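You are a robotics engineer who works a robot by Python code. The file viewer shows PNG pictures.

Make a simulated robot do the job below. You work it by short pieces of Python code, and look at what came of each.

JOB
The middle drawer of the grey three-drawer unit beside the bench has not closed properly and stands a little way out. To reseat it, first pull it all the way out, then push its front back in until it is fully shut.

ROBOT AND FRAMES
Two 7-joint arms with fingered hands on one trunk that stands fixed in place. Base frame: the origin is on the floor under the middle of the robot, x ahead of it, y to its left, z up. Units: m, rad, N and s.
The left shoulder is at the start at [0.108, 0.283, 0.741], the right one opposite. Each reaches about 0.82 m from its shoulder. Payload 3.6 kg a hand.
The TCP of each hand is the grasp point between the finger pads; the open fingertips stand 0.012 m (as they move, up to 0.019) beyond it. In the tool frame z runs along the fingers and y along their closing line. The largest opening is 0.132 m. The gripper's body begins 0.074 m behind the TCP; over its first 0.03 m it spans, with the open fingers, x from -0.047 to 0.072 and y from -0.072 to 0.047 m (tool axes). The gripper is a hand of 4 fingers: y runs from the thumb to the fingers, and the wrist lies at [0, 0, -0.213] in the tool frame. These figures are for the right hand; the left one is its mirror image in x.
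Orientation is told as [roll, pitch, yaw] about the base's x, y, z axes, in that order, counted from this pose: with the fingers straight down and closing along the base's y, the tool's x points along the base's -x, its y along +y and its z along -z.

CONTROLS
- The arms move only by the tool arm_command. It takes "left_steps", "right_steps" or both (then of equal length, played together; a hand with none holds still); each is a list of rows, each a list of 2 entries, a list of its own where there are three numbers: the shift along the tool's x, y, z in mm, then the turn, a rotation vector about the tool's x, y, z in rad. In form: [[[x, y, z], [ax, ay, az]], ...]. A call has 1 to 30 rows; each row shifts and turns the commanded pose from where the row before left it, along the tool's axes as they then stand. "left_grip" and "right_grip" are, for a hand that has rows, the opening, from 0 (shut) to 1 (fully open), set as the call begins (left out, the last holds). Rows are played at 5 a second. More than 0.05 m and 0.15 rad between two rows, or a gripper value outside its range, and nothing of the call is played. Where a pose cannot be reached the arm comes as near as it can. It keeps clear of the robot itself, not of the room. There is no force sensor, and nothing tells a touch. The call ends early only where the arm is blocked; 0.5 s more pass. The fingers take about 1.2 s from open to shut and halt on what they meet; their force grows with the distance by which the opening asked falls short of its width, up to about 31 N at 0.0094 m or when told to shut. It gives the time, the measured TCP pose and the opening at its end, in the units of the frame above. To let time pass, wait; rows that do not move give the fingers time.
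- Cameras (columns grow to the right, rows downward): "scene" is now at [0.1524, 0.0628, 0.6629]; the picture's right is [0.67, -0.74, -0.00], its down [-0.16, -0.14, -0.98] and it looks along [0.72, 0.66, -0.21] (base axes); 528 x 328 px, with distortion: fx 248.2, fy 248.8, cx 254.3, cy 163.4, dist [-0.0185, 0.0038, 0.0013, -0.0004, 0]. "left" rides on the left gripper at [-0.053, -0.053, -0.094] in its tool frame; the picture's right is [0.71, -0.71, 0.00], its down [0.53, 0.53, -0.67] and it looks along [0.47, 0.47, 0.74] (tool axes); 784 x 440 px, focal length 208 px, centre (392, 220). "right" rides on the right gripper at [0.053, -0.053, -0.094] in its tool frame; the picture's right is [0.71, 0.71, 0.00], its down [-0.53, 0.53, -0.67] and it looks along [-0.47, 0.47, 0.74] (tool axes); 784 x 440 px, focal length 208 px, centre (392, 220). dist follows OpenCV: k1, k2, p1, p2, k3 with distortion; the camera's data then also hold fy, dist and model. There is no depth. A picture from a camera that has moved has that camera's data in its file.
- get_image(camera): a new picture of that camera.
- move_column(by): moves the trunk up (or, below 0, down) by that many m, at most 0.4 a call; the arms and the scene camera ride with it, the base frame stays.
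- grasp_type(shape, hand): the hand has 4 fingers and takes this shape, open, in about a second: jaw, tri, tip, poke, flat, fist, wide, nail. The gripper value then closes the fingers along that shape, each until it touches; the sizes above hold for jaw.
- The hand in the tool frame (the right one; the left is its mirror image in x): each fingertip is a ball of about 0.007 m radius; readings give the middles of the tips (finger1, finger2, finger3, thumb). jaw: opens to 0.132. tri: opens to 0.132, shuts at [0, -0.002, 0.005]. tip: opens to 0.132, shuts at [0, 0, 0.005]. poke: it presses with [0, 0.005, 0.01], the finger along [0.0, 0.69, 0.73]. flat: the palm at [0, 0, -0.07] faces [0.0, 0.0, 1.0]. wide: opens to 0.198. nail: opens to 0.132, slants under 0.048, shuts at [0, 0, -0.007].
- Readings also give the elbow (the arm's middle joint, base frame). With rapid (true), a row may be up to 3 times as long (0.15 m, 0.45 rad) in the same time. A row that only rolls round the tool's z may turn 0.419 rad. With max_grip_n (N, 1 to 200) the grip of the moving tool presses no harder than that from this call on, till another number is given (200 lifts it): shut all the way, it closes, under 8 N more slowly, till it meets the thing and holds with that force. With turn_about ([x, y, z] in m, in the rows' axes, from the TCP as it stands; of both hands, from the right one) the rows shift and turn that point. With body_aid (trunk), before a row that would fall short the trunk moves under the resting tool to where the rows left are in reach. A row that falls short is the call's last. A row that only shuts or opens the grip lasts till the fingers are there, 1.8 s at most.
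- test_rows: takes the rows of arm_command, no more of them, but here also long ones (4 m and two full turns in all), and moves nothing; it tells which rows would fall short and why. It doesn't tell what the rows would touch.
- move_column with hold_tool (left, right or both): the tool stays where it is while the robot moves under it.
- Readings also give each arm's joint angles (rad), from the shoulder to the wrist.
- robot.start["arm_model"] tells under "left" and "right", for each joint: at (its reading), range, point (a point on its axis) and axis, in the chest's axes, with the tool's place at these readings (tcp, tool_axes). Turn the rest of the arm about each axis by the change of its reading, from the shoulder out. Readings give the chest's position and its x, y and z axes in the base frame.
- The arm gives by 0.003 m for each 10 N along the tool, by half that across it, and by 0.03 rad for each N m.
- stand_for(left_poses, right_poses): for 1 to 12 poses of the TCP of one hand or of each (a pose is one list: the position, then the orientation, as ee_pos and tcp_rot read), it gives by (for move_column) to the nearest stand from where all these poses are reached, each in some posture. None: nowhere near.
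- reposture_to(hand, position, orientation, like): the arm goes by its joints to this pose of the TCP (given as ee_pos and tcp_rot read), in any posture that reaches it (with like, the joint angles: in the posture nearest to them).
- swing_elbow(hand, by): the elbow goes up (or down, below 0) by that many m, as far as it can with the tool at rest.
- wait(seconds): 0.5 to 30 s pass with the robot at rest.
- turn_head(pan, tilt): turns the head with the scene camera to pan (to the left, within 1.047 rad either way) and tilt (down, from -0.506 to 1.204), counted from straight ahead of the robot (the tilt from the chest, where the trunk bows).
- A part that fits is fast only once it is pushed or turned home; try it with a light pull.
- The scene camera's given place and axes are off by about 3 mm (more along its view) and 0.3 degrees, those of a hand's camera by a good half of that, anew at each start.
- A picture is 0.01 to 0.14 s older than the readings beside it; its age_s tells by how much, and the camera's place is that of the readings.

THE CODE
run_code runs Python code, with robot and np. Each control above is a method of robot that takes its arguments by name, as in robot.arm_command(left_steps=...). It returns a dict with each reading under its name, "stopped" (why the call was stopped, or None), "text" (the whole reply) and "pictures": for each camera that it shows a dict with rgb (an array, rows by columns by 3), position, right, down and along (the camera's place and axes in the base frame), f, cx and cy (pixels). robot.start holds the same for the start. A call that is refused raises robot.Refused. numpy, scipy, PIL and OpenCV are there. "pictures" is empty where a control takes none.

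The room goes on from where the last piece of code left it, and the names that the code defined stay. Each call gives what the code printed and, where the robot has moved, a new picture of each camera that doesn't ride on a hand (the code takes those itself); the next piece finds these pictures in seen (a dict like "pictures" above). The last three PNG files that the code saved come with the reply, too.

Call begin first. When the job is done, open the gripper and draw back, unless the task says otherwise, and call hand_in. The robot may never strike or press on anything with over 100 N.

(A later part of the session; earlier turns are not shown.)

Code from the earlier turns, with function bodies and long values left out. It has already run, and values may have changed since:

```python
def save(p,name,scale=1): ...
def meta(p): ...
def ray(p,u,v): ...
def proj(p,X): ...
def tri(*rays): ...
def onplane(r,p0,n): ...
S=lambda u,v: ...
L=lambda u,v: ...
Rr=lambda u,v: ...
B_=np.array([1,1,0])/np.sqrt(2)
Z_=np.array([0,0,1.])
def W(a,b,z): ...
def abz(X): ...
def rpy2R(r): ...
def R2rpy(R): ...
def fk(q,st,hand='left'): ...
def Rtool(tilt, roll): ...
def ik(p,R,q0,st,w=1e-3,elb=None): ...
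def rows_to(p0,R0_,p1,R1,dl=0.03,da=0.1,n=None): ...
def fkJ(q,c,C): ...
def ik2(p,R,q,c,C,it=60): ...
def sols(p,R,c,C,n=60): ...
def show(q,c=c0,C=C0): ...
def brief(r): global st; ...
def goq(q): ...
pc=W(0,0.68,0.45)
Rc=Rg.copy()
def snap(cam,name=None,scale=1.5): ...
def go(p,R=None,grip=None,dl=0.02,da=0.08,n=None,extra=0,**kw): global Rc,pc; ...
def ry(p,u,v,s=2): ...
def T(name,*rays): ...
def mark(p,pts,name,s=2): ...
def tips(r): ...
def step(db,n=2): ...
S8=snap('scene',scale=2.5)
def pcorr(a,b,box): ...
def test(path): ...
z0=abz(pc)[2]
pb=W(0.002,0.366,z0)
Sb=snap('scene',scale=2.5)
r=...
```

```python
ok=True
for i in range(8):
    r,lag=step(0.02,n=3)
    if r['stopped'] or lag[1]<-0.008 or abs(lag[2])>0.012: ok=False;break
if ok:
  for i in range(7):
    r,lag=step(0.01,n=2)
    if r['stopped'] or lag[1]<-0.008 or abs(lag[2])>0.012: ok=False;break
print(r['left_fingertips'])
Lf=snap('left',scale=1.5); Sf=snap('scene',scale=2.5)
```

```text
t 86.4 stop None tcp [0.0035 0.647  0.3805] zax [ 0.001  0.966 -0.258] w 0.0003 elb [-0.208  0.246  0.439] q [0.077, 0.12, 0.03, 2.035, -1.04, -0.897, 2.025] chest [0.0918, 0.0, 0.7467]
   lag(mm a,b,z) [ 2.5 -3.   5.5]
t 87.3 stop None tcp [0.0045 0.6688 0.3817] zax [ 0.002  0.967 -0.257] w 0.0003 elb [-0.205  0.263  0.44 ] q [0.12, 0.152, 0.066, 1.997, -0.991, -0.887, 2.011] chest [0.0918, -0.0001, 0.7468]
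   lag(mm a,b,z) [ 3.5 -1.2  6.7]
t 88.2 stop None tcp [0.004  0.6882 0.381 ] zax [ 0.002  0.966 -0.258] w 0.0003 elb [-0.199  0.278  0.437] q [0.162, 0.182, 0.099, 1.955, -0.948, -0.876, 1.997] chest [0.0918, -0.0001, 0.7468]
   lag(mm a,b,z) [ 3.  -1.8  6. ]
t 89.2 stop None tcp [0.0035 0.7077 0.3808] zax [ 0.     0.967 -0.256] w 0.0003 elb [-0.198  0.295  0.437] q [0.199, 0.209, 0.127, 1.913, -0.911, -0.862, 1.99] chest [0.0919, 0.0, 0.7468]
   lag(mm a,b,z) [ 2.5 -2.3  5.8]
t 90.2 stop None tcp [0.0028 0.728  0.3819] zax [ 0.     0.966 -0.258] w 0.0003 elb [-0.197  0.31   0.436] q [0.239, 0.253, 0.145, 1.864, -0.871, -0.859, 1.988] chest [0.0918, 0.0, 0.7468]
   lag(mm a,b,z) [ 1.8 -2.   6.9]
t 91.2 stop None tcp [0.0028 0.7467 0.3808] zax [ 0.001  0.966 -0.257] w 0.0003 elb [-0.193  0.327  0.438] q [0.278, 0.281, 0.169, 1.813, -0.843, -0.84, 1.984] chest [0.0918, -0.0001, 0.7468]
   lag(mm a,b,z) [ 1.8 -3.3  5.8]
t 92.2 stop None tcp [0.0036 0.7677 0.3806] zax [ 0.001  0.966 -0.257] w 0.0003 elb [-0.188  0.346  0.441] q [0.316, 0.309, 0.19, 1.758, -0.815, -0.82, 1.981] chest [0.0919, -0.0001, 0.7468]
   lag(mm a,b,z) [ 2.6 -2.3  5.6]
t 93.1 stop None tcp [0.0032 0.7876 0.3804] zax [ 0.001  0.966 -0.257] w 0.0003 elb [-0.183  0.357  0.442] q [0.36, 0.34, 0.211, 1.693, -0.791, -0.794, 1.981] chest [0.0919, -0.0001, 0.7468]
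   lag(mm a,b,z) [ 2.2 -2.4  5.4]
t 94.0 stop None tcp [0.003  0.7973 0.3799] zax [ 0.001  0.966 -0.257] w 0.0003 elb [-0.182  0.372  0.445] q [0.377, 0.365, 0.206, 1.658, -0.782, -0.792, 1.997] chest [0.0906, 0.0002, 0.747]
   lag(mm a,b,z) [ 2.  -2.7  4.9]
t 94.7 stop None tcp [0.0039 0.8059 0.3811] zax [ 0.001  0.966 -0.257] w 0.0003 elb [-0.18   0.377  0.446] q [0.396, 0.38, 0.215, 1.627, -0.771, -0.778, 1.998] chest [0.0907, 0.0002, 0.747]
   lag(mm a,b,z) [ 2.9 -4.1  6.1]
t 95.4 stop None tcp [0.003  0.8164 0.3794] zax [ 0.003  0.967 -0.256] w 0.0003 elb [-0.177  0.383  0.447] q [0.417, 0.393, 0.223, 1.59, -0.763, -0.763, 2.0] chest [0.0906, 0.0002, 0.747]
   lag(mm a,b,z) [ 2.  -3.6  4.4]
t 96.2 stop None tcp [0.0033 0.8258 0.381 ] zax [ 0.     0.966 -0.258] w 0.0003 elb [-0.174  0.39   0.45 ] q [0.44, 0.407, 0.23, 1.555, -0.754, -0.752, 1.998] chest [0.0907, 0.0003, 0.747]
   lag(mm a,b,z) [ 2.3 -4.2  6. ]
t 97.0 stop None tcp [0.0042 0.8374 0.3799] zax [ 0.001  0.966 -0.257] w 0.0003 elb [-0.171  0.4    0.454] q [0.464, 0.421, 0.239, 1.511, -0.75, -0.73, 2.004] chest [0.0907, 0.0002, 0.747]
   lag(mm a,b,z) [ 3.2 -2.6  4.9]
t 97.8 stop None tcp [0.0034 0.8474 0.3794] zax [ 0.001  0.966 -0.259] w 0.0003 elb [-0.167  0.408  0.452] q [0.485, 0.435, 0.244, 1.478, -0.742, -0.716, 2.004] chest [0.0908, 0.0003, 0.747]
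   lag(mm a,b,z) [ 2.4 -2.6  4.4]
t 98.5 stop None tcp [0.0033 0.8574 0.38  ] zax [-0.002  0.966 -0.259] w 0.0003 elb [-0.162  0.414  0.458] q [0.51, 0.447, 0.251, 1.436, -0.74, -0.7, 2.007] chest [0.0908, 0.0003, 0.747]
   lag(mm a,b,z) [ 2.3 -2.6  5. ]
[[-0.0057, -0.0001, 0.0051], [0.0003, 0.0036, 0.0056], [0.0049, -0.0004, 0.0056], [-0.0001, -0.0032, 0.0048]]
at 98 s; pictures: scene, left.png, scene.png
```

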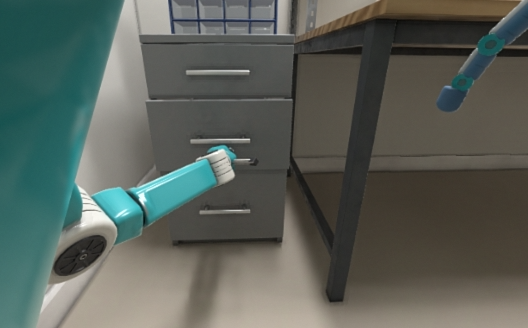

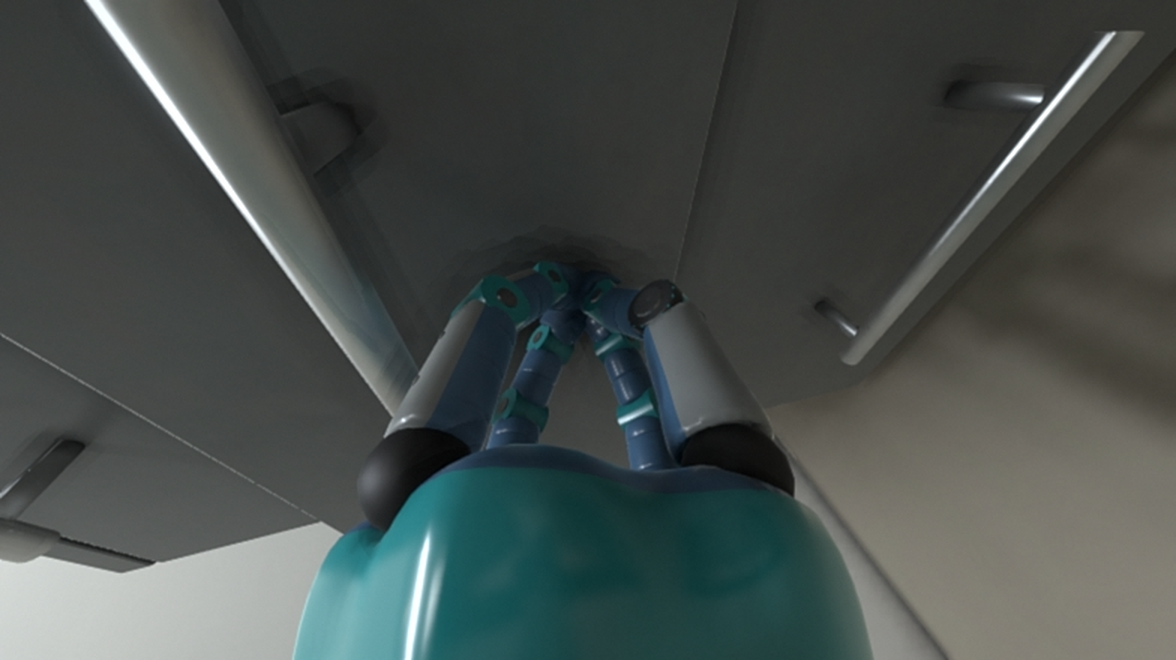

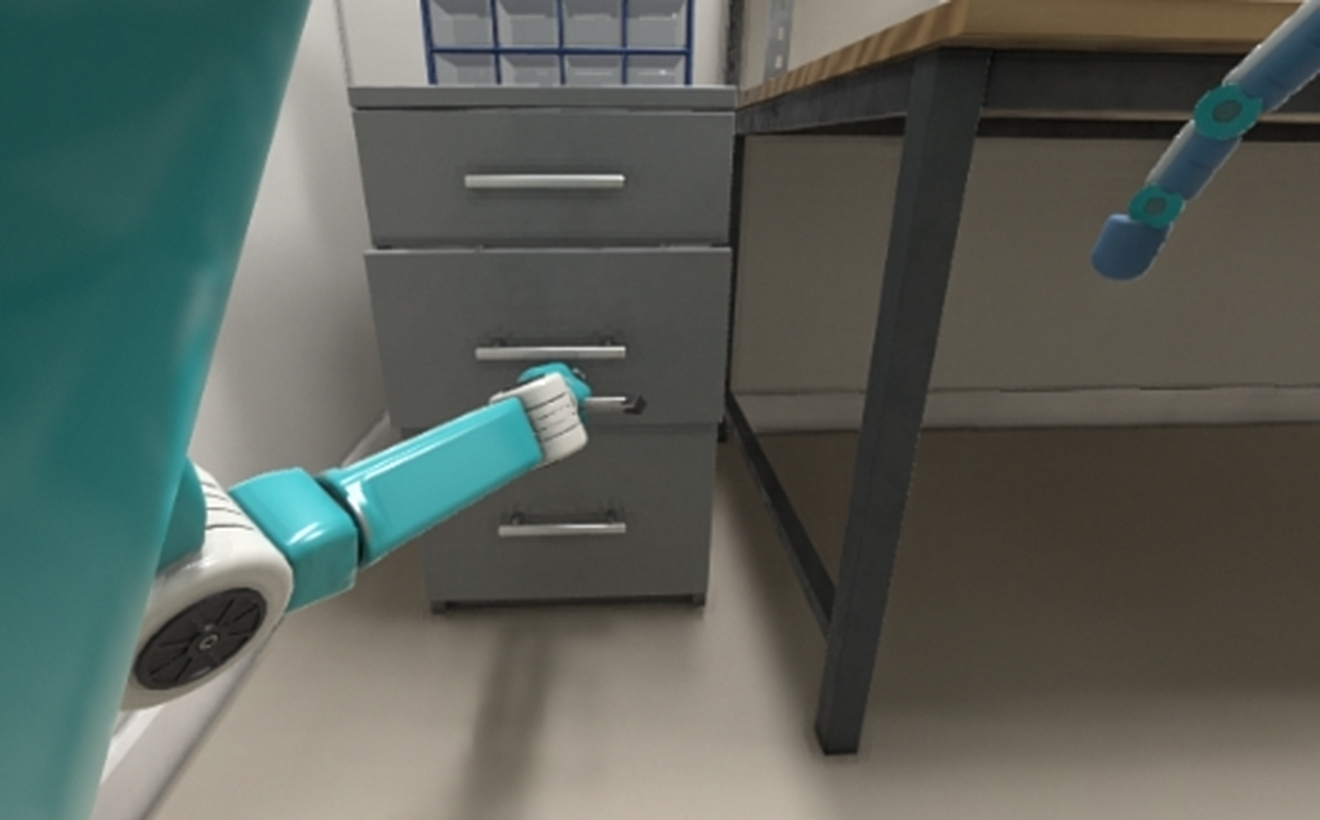

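```python
for i in range(13):
    r,lag=step(0.004,n=2)
    if r['stopped'] or lag[1]<-0.0085 or abs(lag[2])>0.012: break
print(r['left_fingertips'])
Lg=snap('left',scale=1.5); Sg=snap('scene',scale=2.5)
```

```text
t 99.1 stop None tcp [0.0031 0.8601 0.38  ] zax [ 0.002  0.966 -0.258] w 0.0003 elb [-0.163  0.417  0.458] q [0.518, 0.454, 0.253, 1.419, -0.738, -0.689, 2.009] chest [0.0908, 0.0003, 0.747]
   lag(mm a,b,z) [ 2.1 -3.9  5. ]
t 99.9 stop None tcp [0.0034 0.8649 0.3801] zax [-0.001  0.966 -0.259] w 0.0003 elb [-0.161  0.422  0.46 ] q [0.529, 0.457, 0.257, 1.403, -0.738, -0.684, 2.011] chest [0.0907, 0.0003, 0.747]
   lag(mm a,b,z) [ 2.4 -3.1  5.1]
t 100.7 stop None tcp [0.0038 0.8704 0.3804] zax [-0.003  0.966 -0.258] w 0.0003 elb [-0.158  0.423  0.463] q [0.541, 0.464, 0.258, 1.384, -0.738, -0.675, 2.014] chest [0.0908, 0.0003, 0.747]
   lag(mm a,b,z) [ 2.8 -1.6  5.4]
t 101.4 stop None tcp [0.0033 0.8744 0.3802] zax [-0.     0.967 -0.256] w 0.0003 elb [-0.154  0.425  0.467] q [0.552, 0.469, 0.262, 1.363, -0.738, -0.665, 2.016] chest [0.0908, 0.0003, 0.747]
   lag(mm a,b,z) [ 2.3 -1.6  5.2]
t 102.5 stop None tcp [0.0037 0.877  0.3808] zax [-0.001  0.966 -0.258] w 0.0003 elb [-0.157  0.431  0.464] q [0.559, 0.475, 0.264, 1.353, -0.737, -0.66, 2.016] chest [0.0908, 0.0003, 0.747]
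   lag(mm a,b,z) [ 2.7 -3.   5.8]
t 103.2 stop None tcp [0.0037 0.8811 0.3814] zax [ 0.001  0.966 -0.258] w 0.0003 elb [-0.15   0.435  0.468] q [0.569, 0.48, 0.265, 1.332, -0.737, -0.651, 2.019] chest [0.0908, 0.0003, 0.747]
   lag(mm a,b,z) [ 2.7 -2.9  6.4]
t 104.0 stop None tcp [0.0028 0.8857 0.3804] zax [ 0.001  0.966 -0.258] w 0.0003 elb [-0.149  0.432  0.462] q [0.579, 0.485, 0.267, 1.316, -0.737, -0.644, 2.019] chest [0.0908, 0.0003, 0.747]
   lag(mm a,b,z) [ 1.8 -2.3  5.4]
t 104.6 stop None tcp [0.003  0.8866 0.3801] zax [ 0.001  0.966 -0.259] w 0.0003 elb [-0.155  0.438  0.468] q [0.581, 0.501, 0.248, 1.309, -0.731, -0.653, 2.039] chest [0.0909, 0.0003, 0.7465]
   lag(mm a,b,z) [ 2.  -5.4  5.1]
t 105.2 stop None tcp [0.003  0.8868 0.38  ] zax [ 0.     0.966 -0.26 ] w 0.0003 elb [-0.153  0.438  0.468] q [0.583, 0.501, 0.248, 1.304, -0.731, -0.651, 2.039] chest [0.0904, -0.0001, 0.7466]
   lag(mm a,b,z) [ 2.  -9.2  5. ]
[[-0.0057, -0.0001, 0.0051], [0.0003, 0.0036, 0.0056], [0.0049, -0.0004, 0.0056], [-0.0003, -0.0052, 0.0051]]
at 105 s; pictures: scene, left.png, scene.png
```

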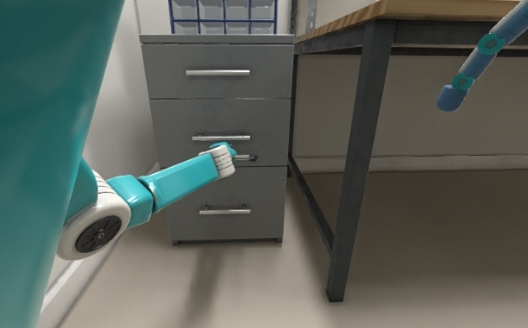

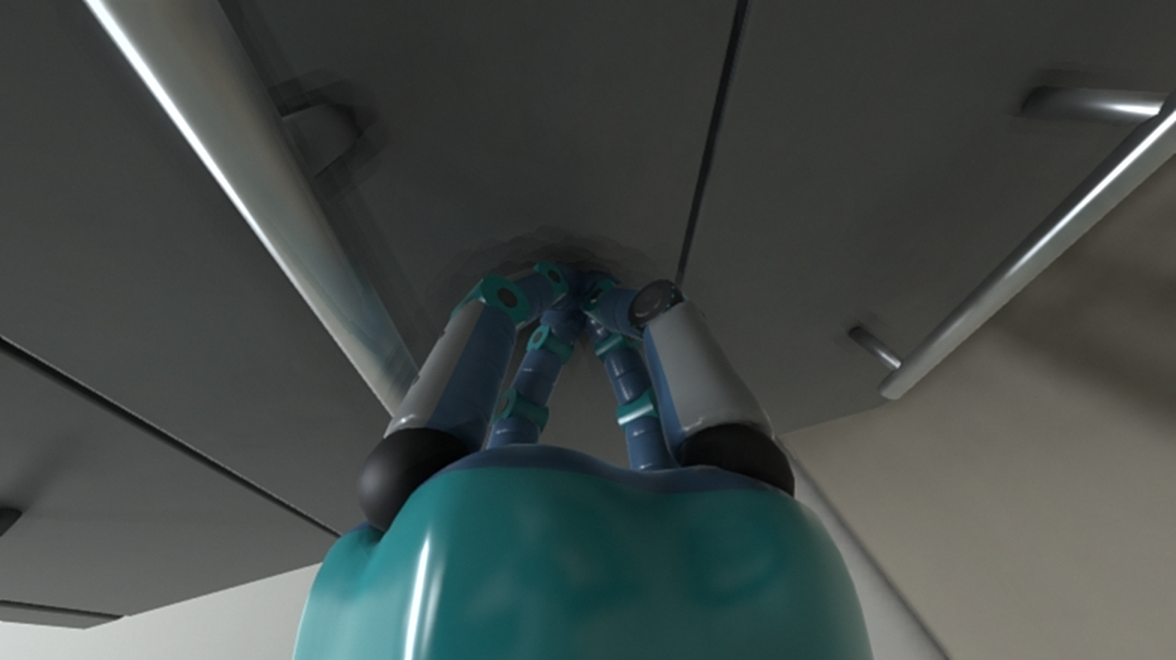

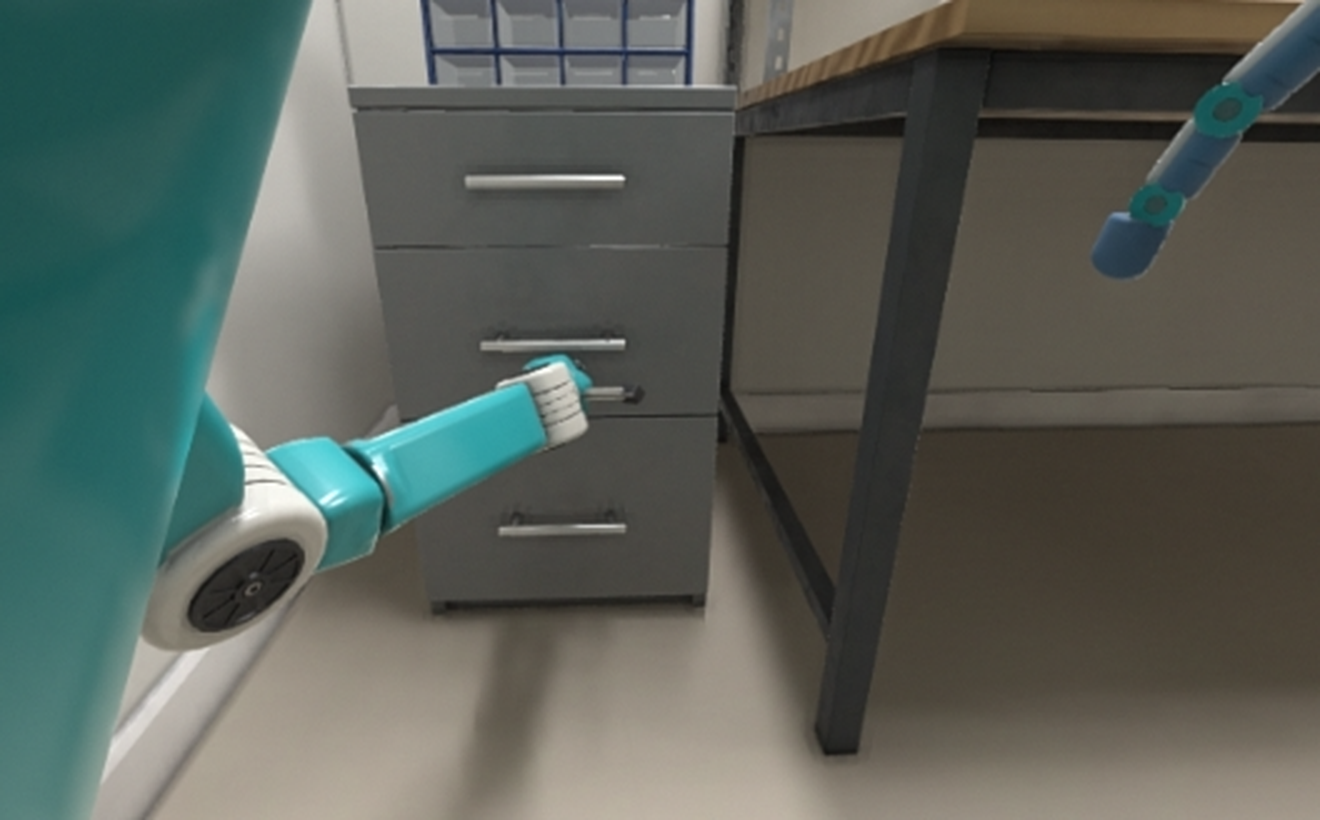

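```python
r=go(pc-0.02*B_,n=4)
r=go(W(0,0.74,0.378),dl=0.02)
r=go(W(0,0.72,0.44),dl=0.02,grip=1.0,extra=4)
Lh=snap('left','lh.png',scale=2)
r=go(W(0,0.70,0.52),dl=0.02)
r=robot.wait(seconds=2)
Li=snap('left','li.png',scale=2)
```

```text
t 106.3 stop None tcp [0.0023 0.8748 0.3815] zax [ 0.003  0.966 -0.258] w 0.0003 elb [-0.158  0.427  0.465] q [0.546, 0.48, 0.25, 1.372, -0.73, -0.675, 2.023] chest [0.091, 0.0003, 0.7465]
   lag(mm a,b,z) [ 1.3 -1.2  6.5]
t 108.3 stop None tcp [0.0033 0.7377 0.3852] zax [ 0.001  0.967 -0.257] w 0.0003 elb [-0.197  0.322  0.44 ] q [0.257, 0.278, 0.154, 1.847, -0.845, -0.862, 1.983] chest [0.0908, 0.0003, 0.7468]
   lag(mm a,b,z) [ 3.3 -2.3  7.2]
t 110.0 stop None tcp [0.0014 0.7176 0.4456] zax [ 0.002  0.966 -0.259] w 0.131 elb [-0.208  0.322  0.442] q [0.227, 0.298, 0.15, 2.084, -0.721, -1.019, 1.81] chest [0.0906, 0.0003, 0.7472]
   lag(mm a,b,z) [ 1.4 -2.4  5.6]
t 111.5 stop None tcp [0.0013 0.6978 0.5248] zax [-0.003  0.966 -0.257] w 0.131 elb [-0.205  0.341  0.444] q [0.274, 0.333, 0.176, 2.339, -0.593, -1.26, 1.599] chest [0.0907, 0.0003, 0.7469]
   lag(mm a,b,z) [ 1.3 -2.2  4.8]
at 113 s; pictures: scene, lh.png, li.png
```

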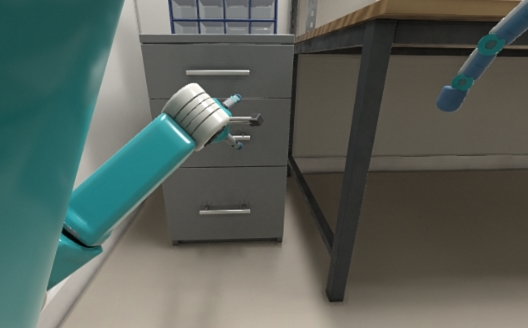

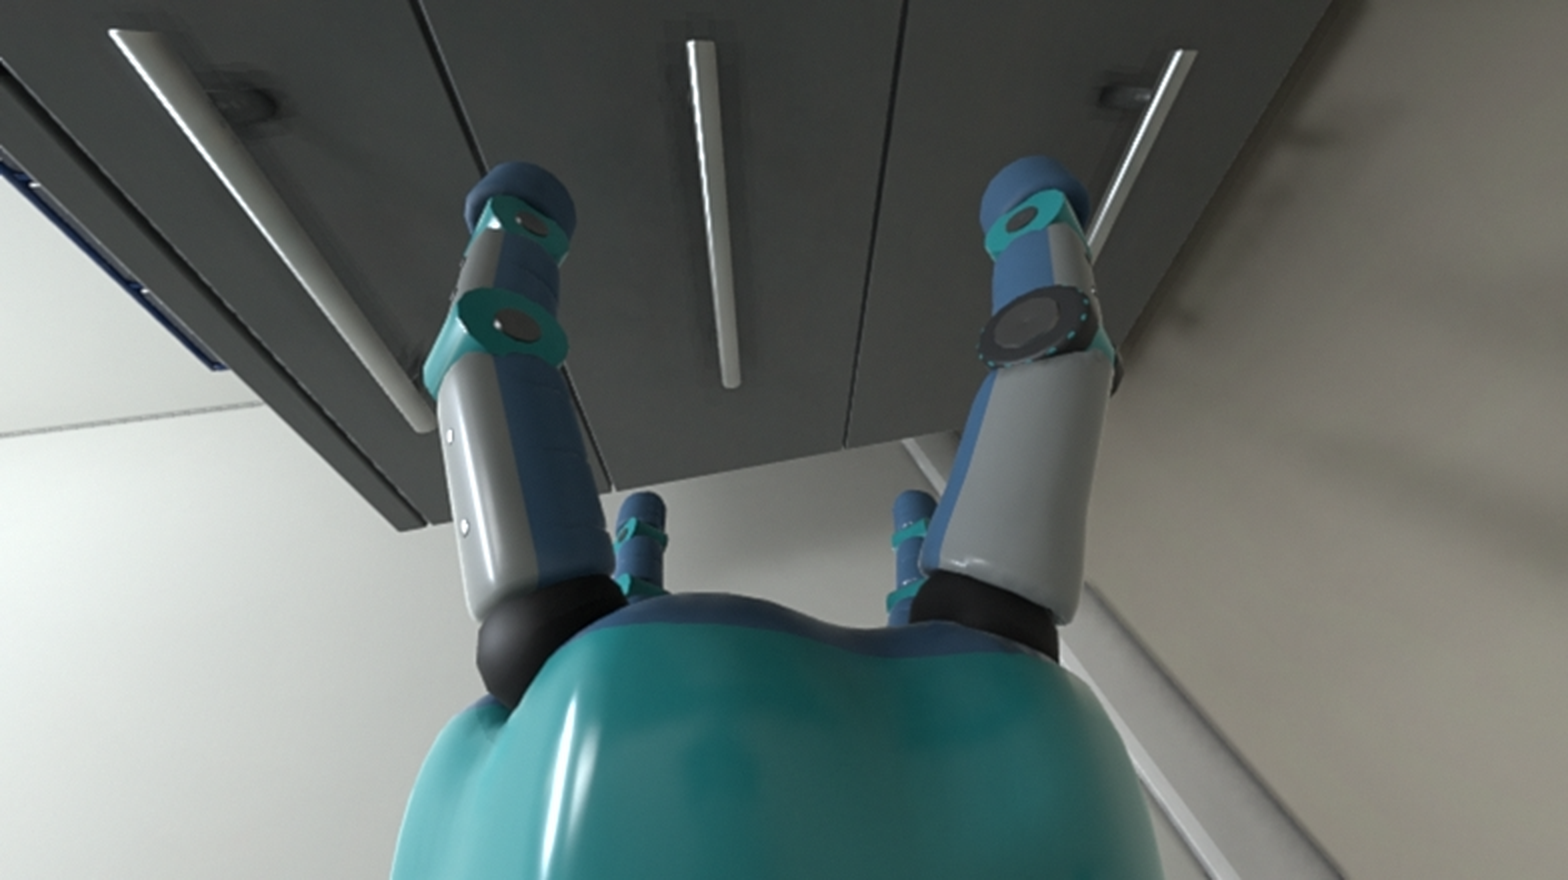

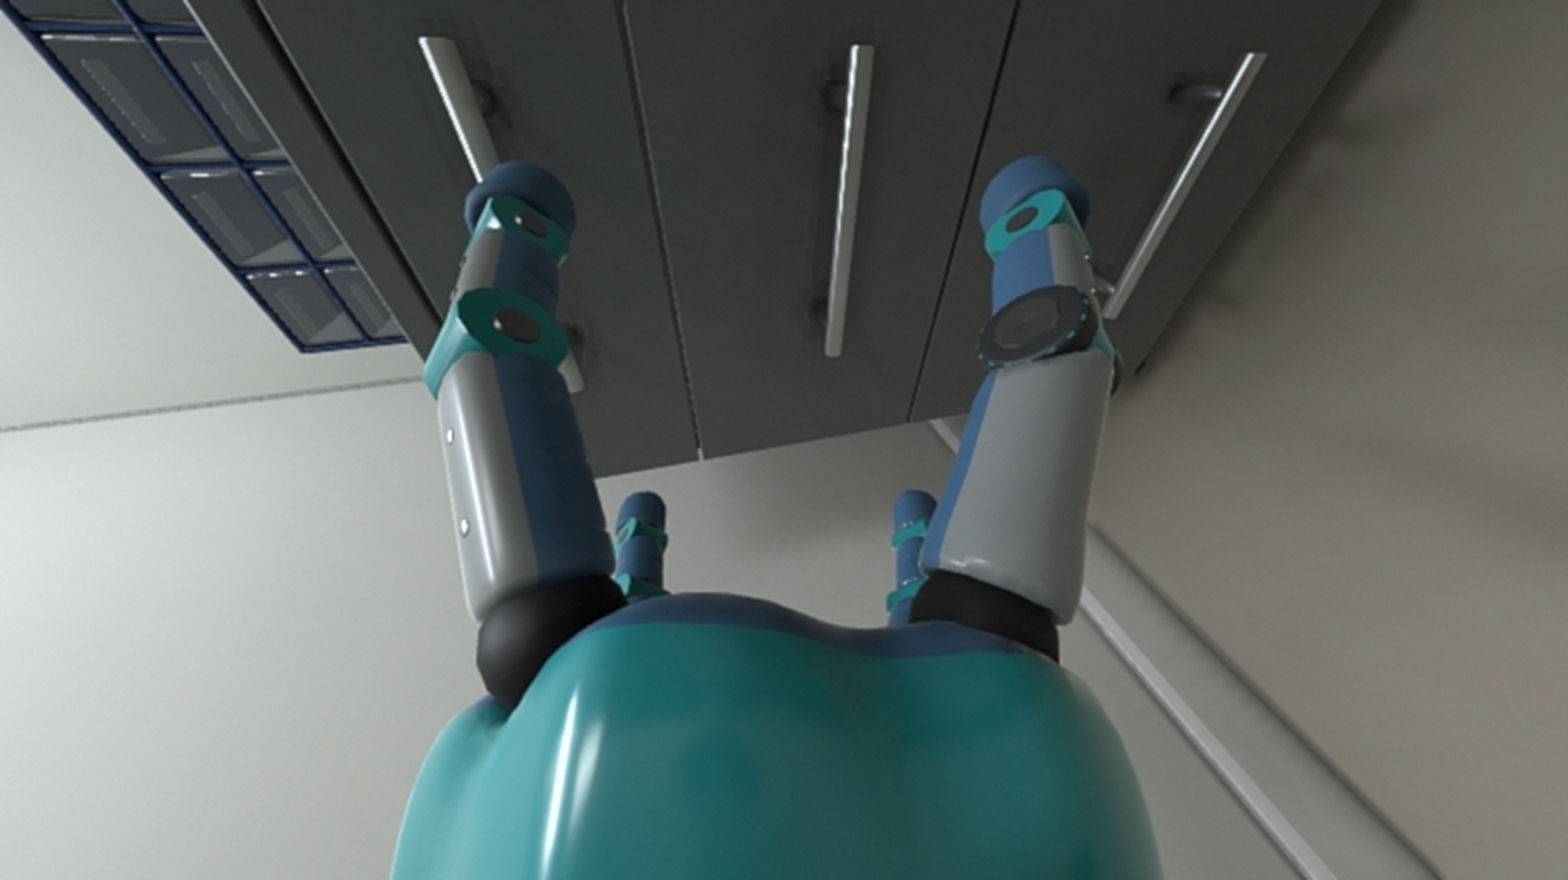

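```python
T('top R',ry(Lh,135,31),ry(Li,436,38))
T('mid R',ry(Lh,700,41),ry(Li,862,46))
T('low R',ry(Lh,1185,51),ry(Li,1256,54))
r=go(W(0,0.60,0.42),dl=0.02)
Sz=snap('scene',scale=2.5)
```

```text
top R [0.085  0.8672 0.6265] [0.0003 0.0003]
mid R [0.0858 0.865  0.4429] [0.0003 0.0003]
low R [0.0862 0.8567 0.1972] [0. 0.]
t 116.0 stop None tcp [0.0036 0.5972 0.4261] zax [ 0.003  0.966 -0.259] w 0.131 elb [-0.23   0.218  0.452] q [-0.023, 0.119, -0.101, 2.258, -1.063, -1.038, 1.95] chest [0.0907, 0.0003, 0.7467]
   lag(mm a,b,z) [ 3.6 -2.8  6.1]
at 116 s; pictures: scene, scene.png
```

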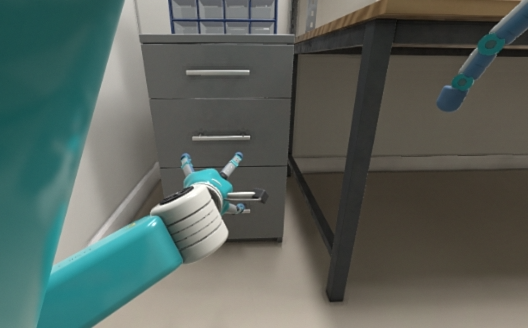

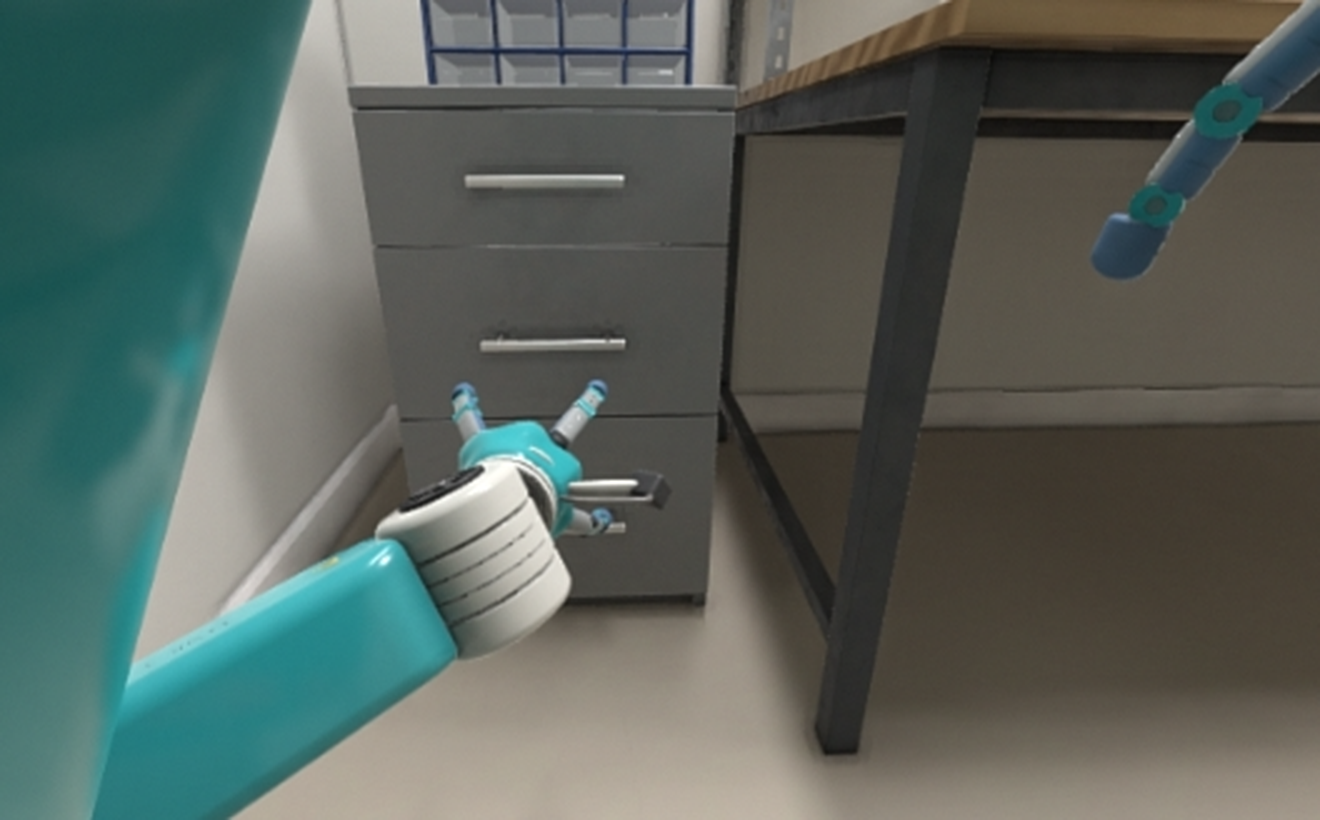

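Request:
hand_in()

```text
Handed in.
```

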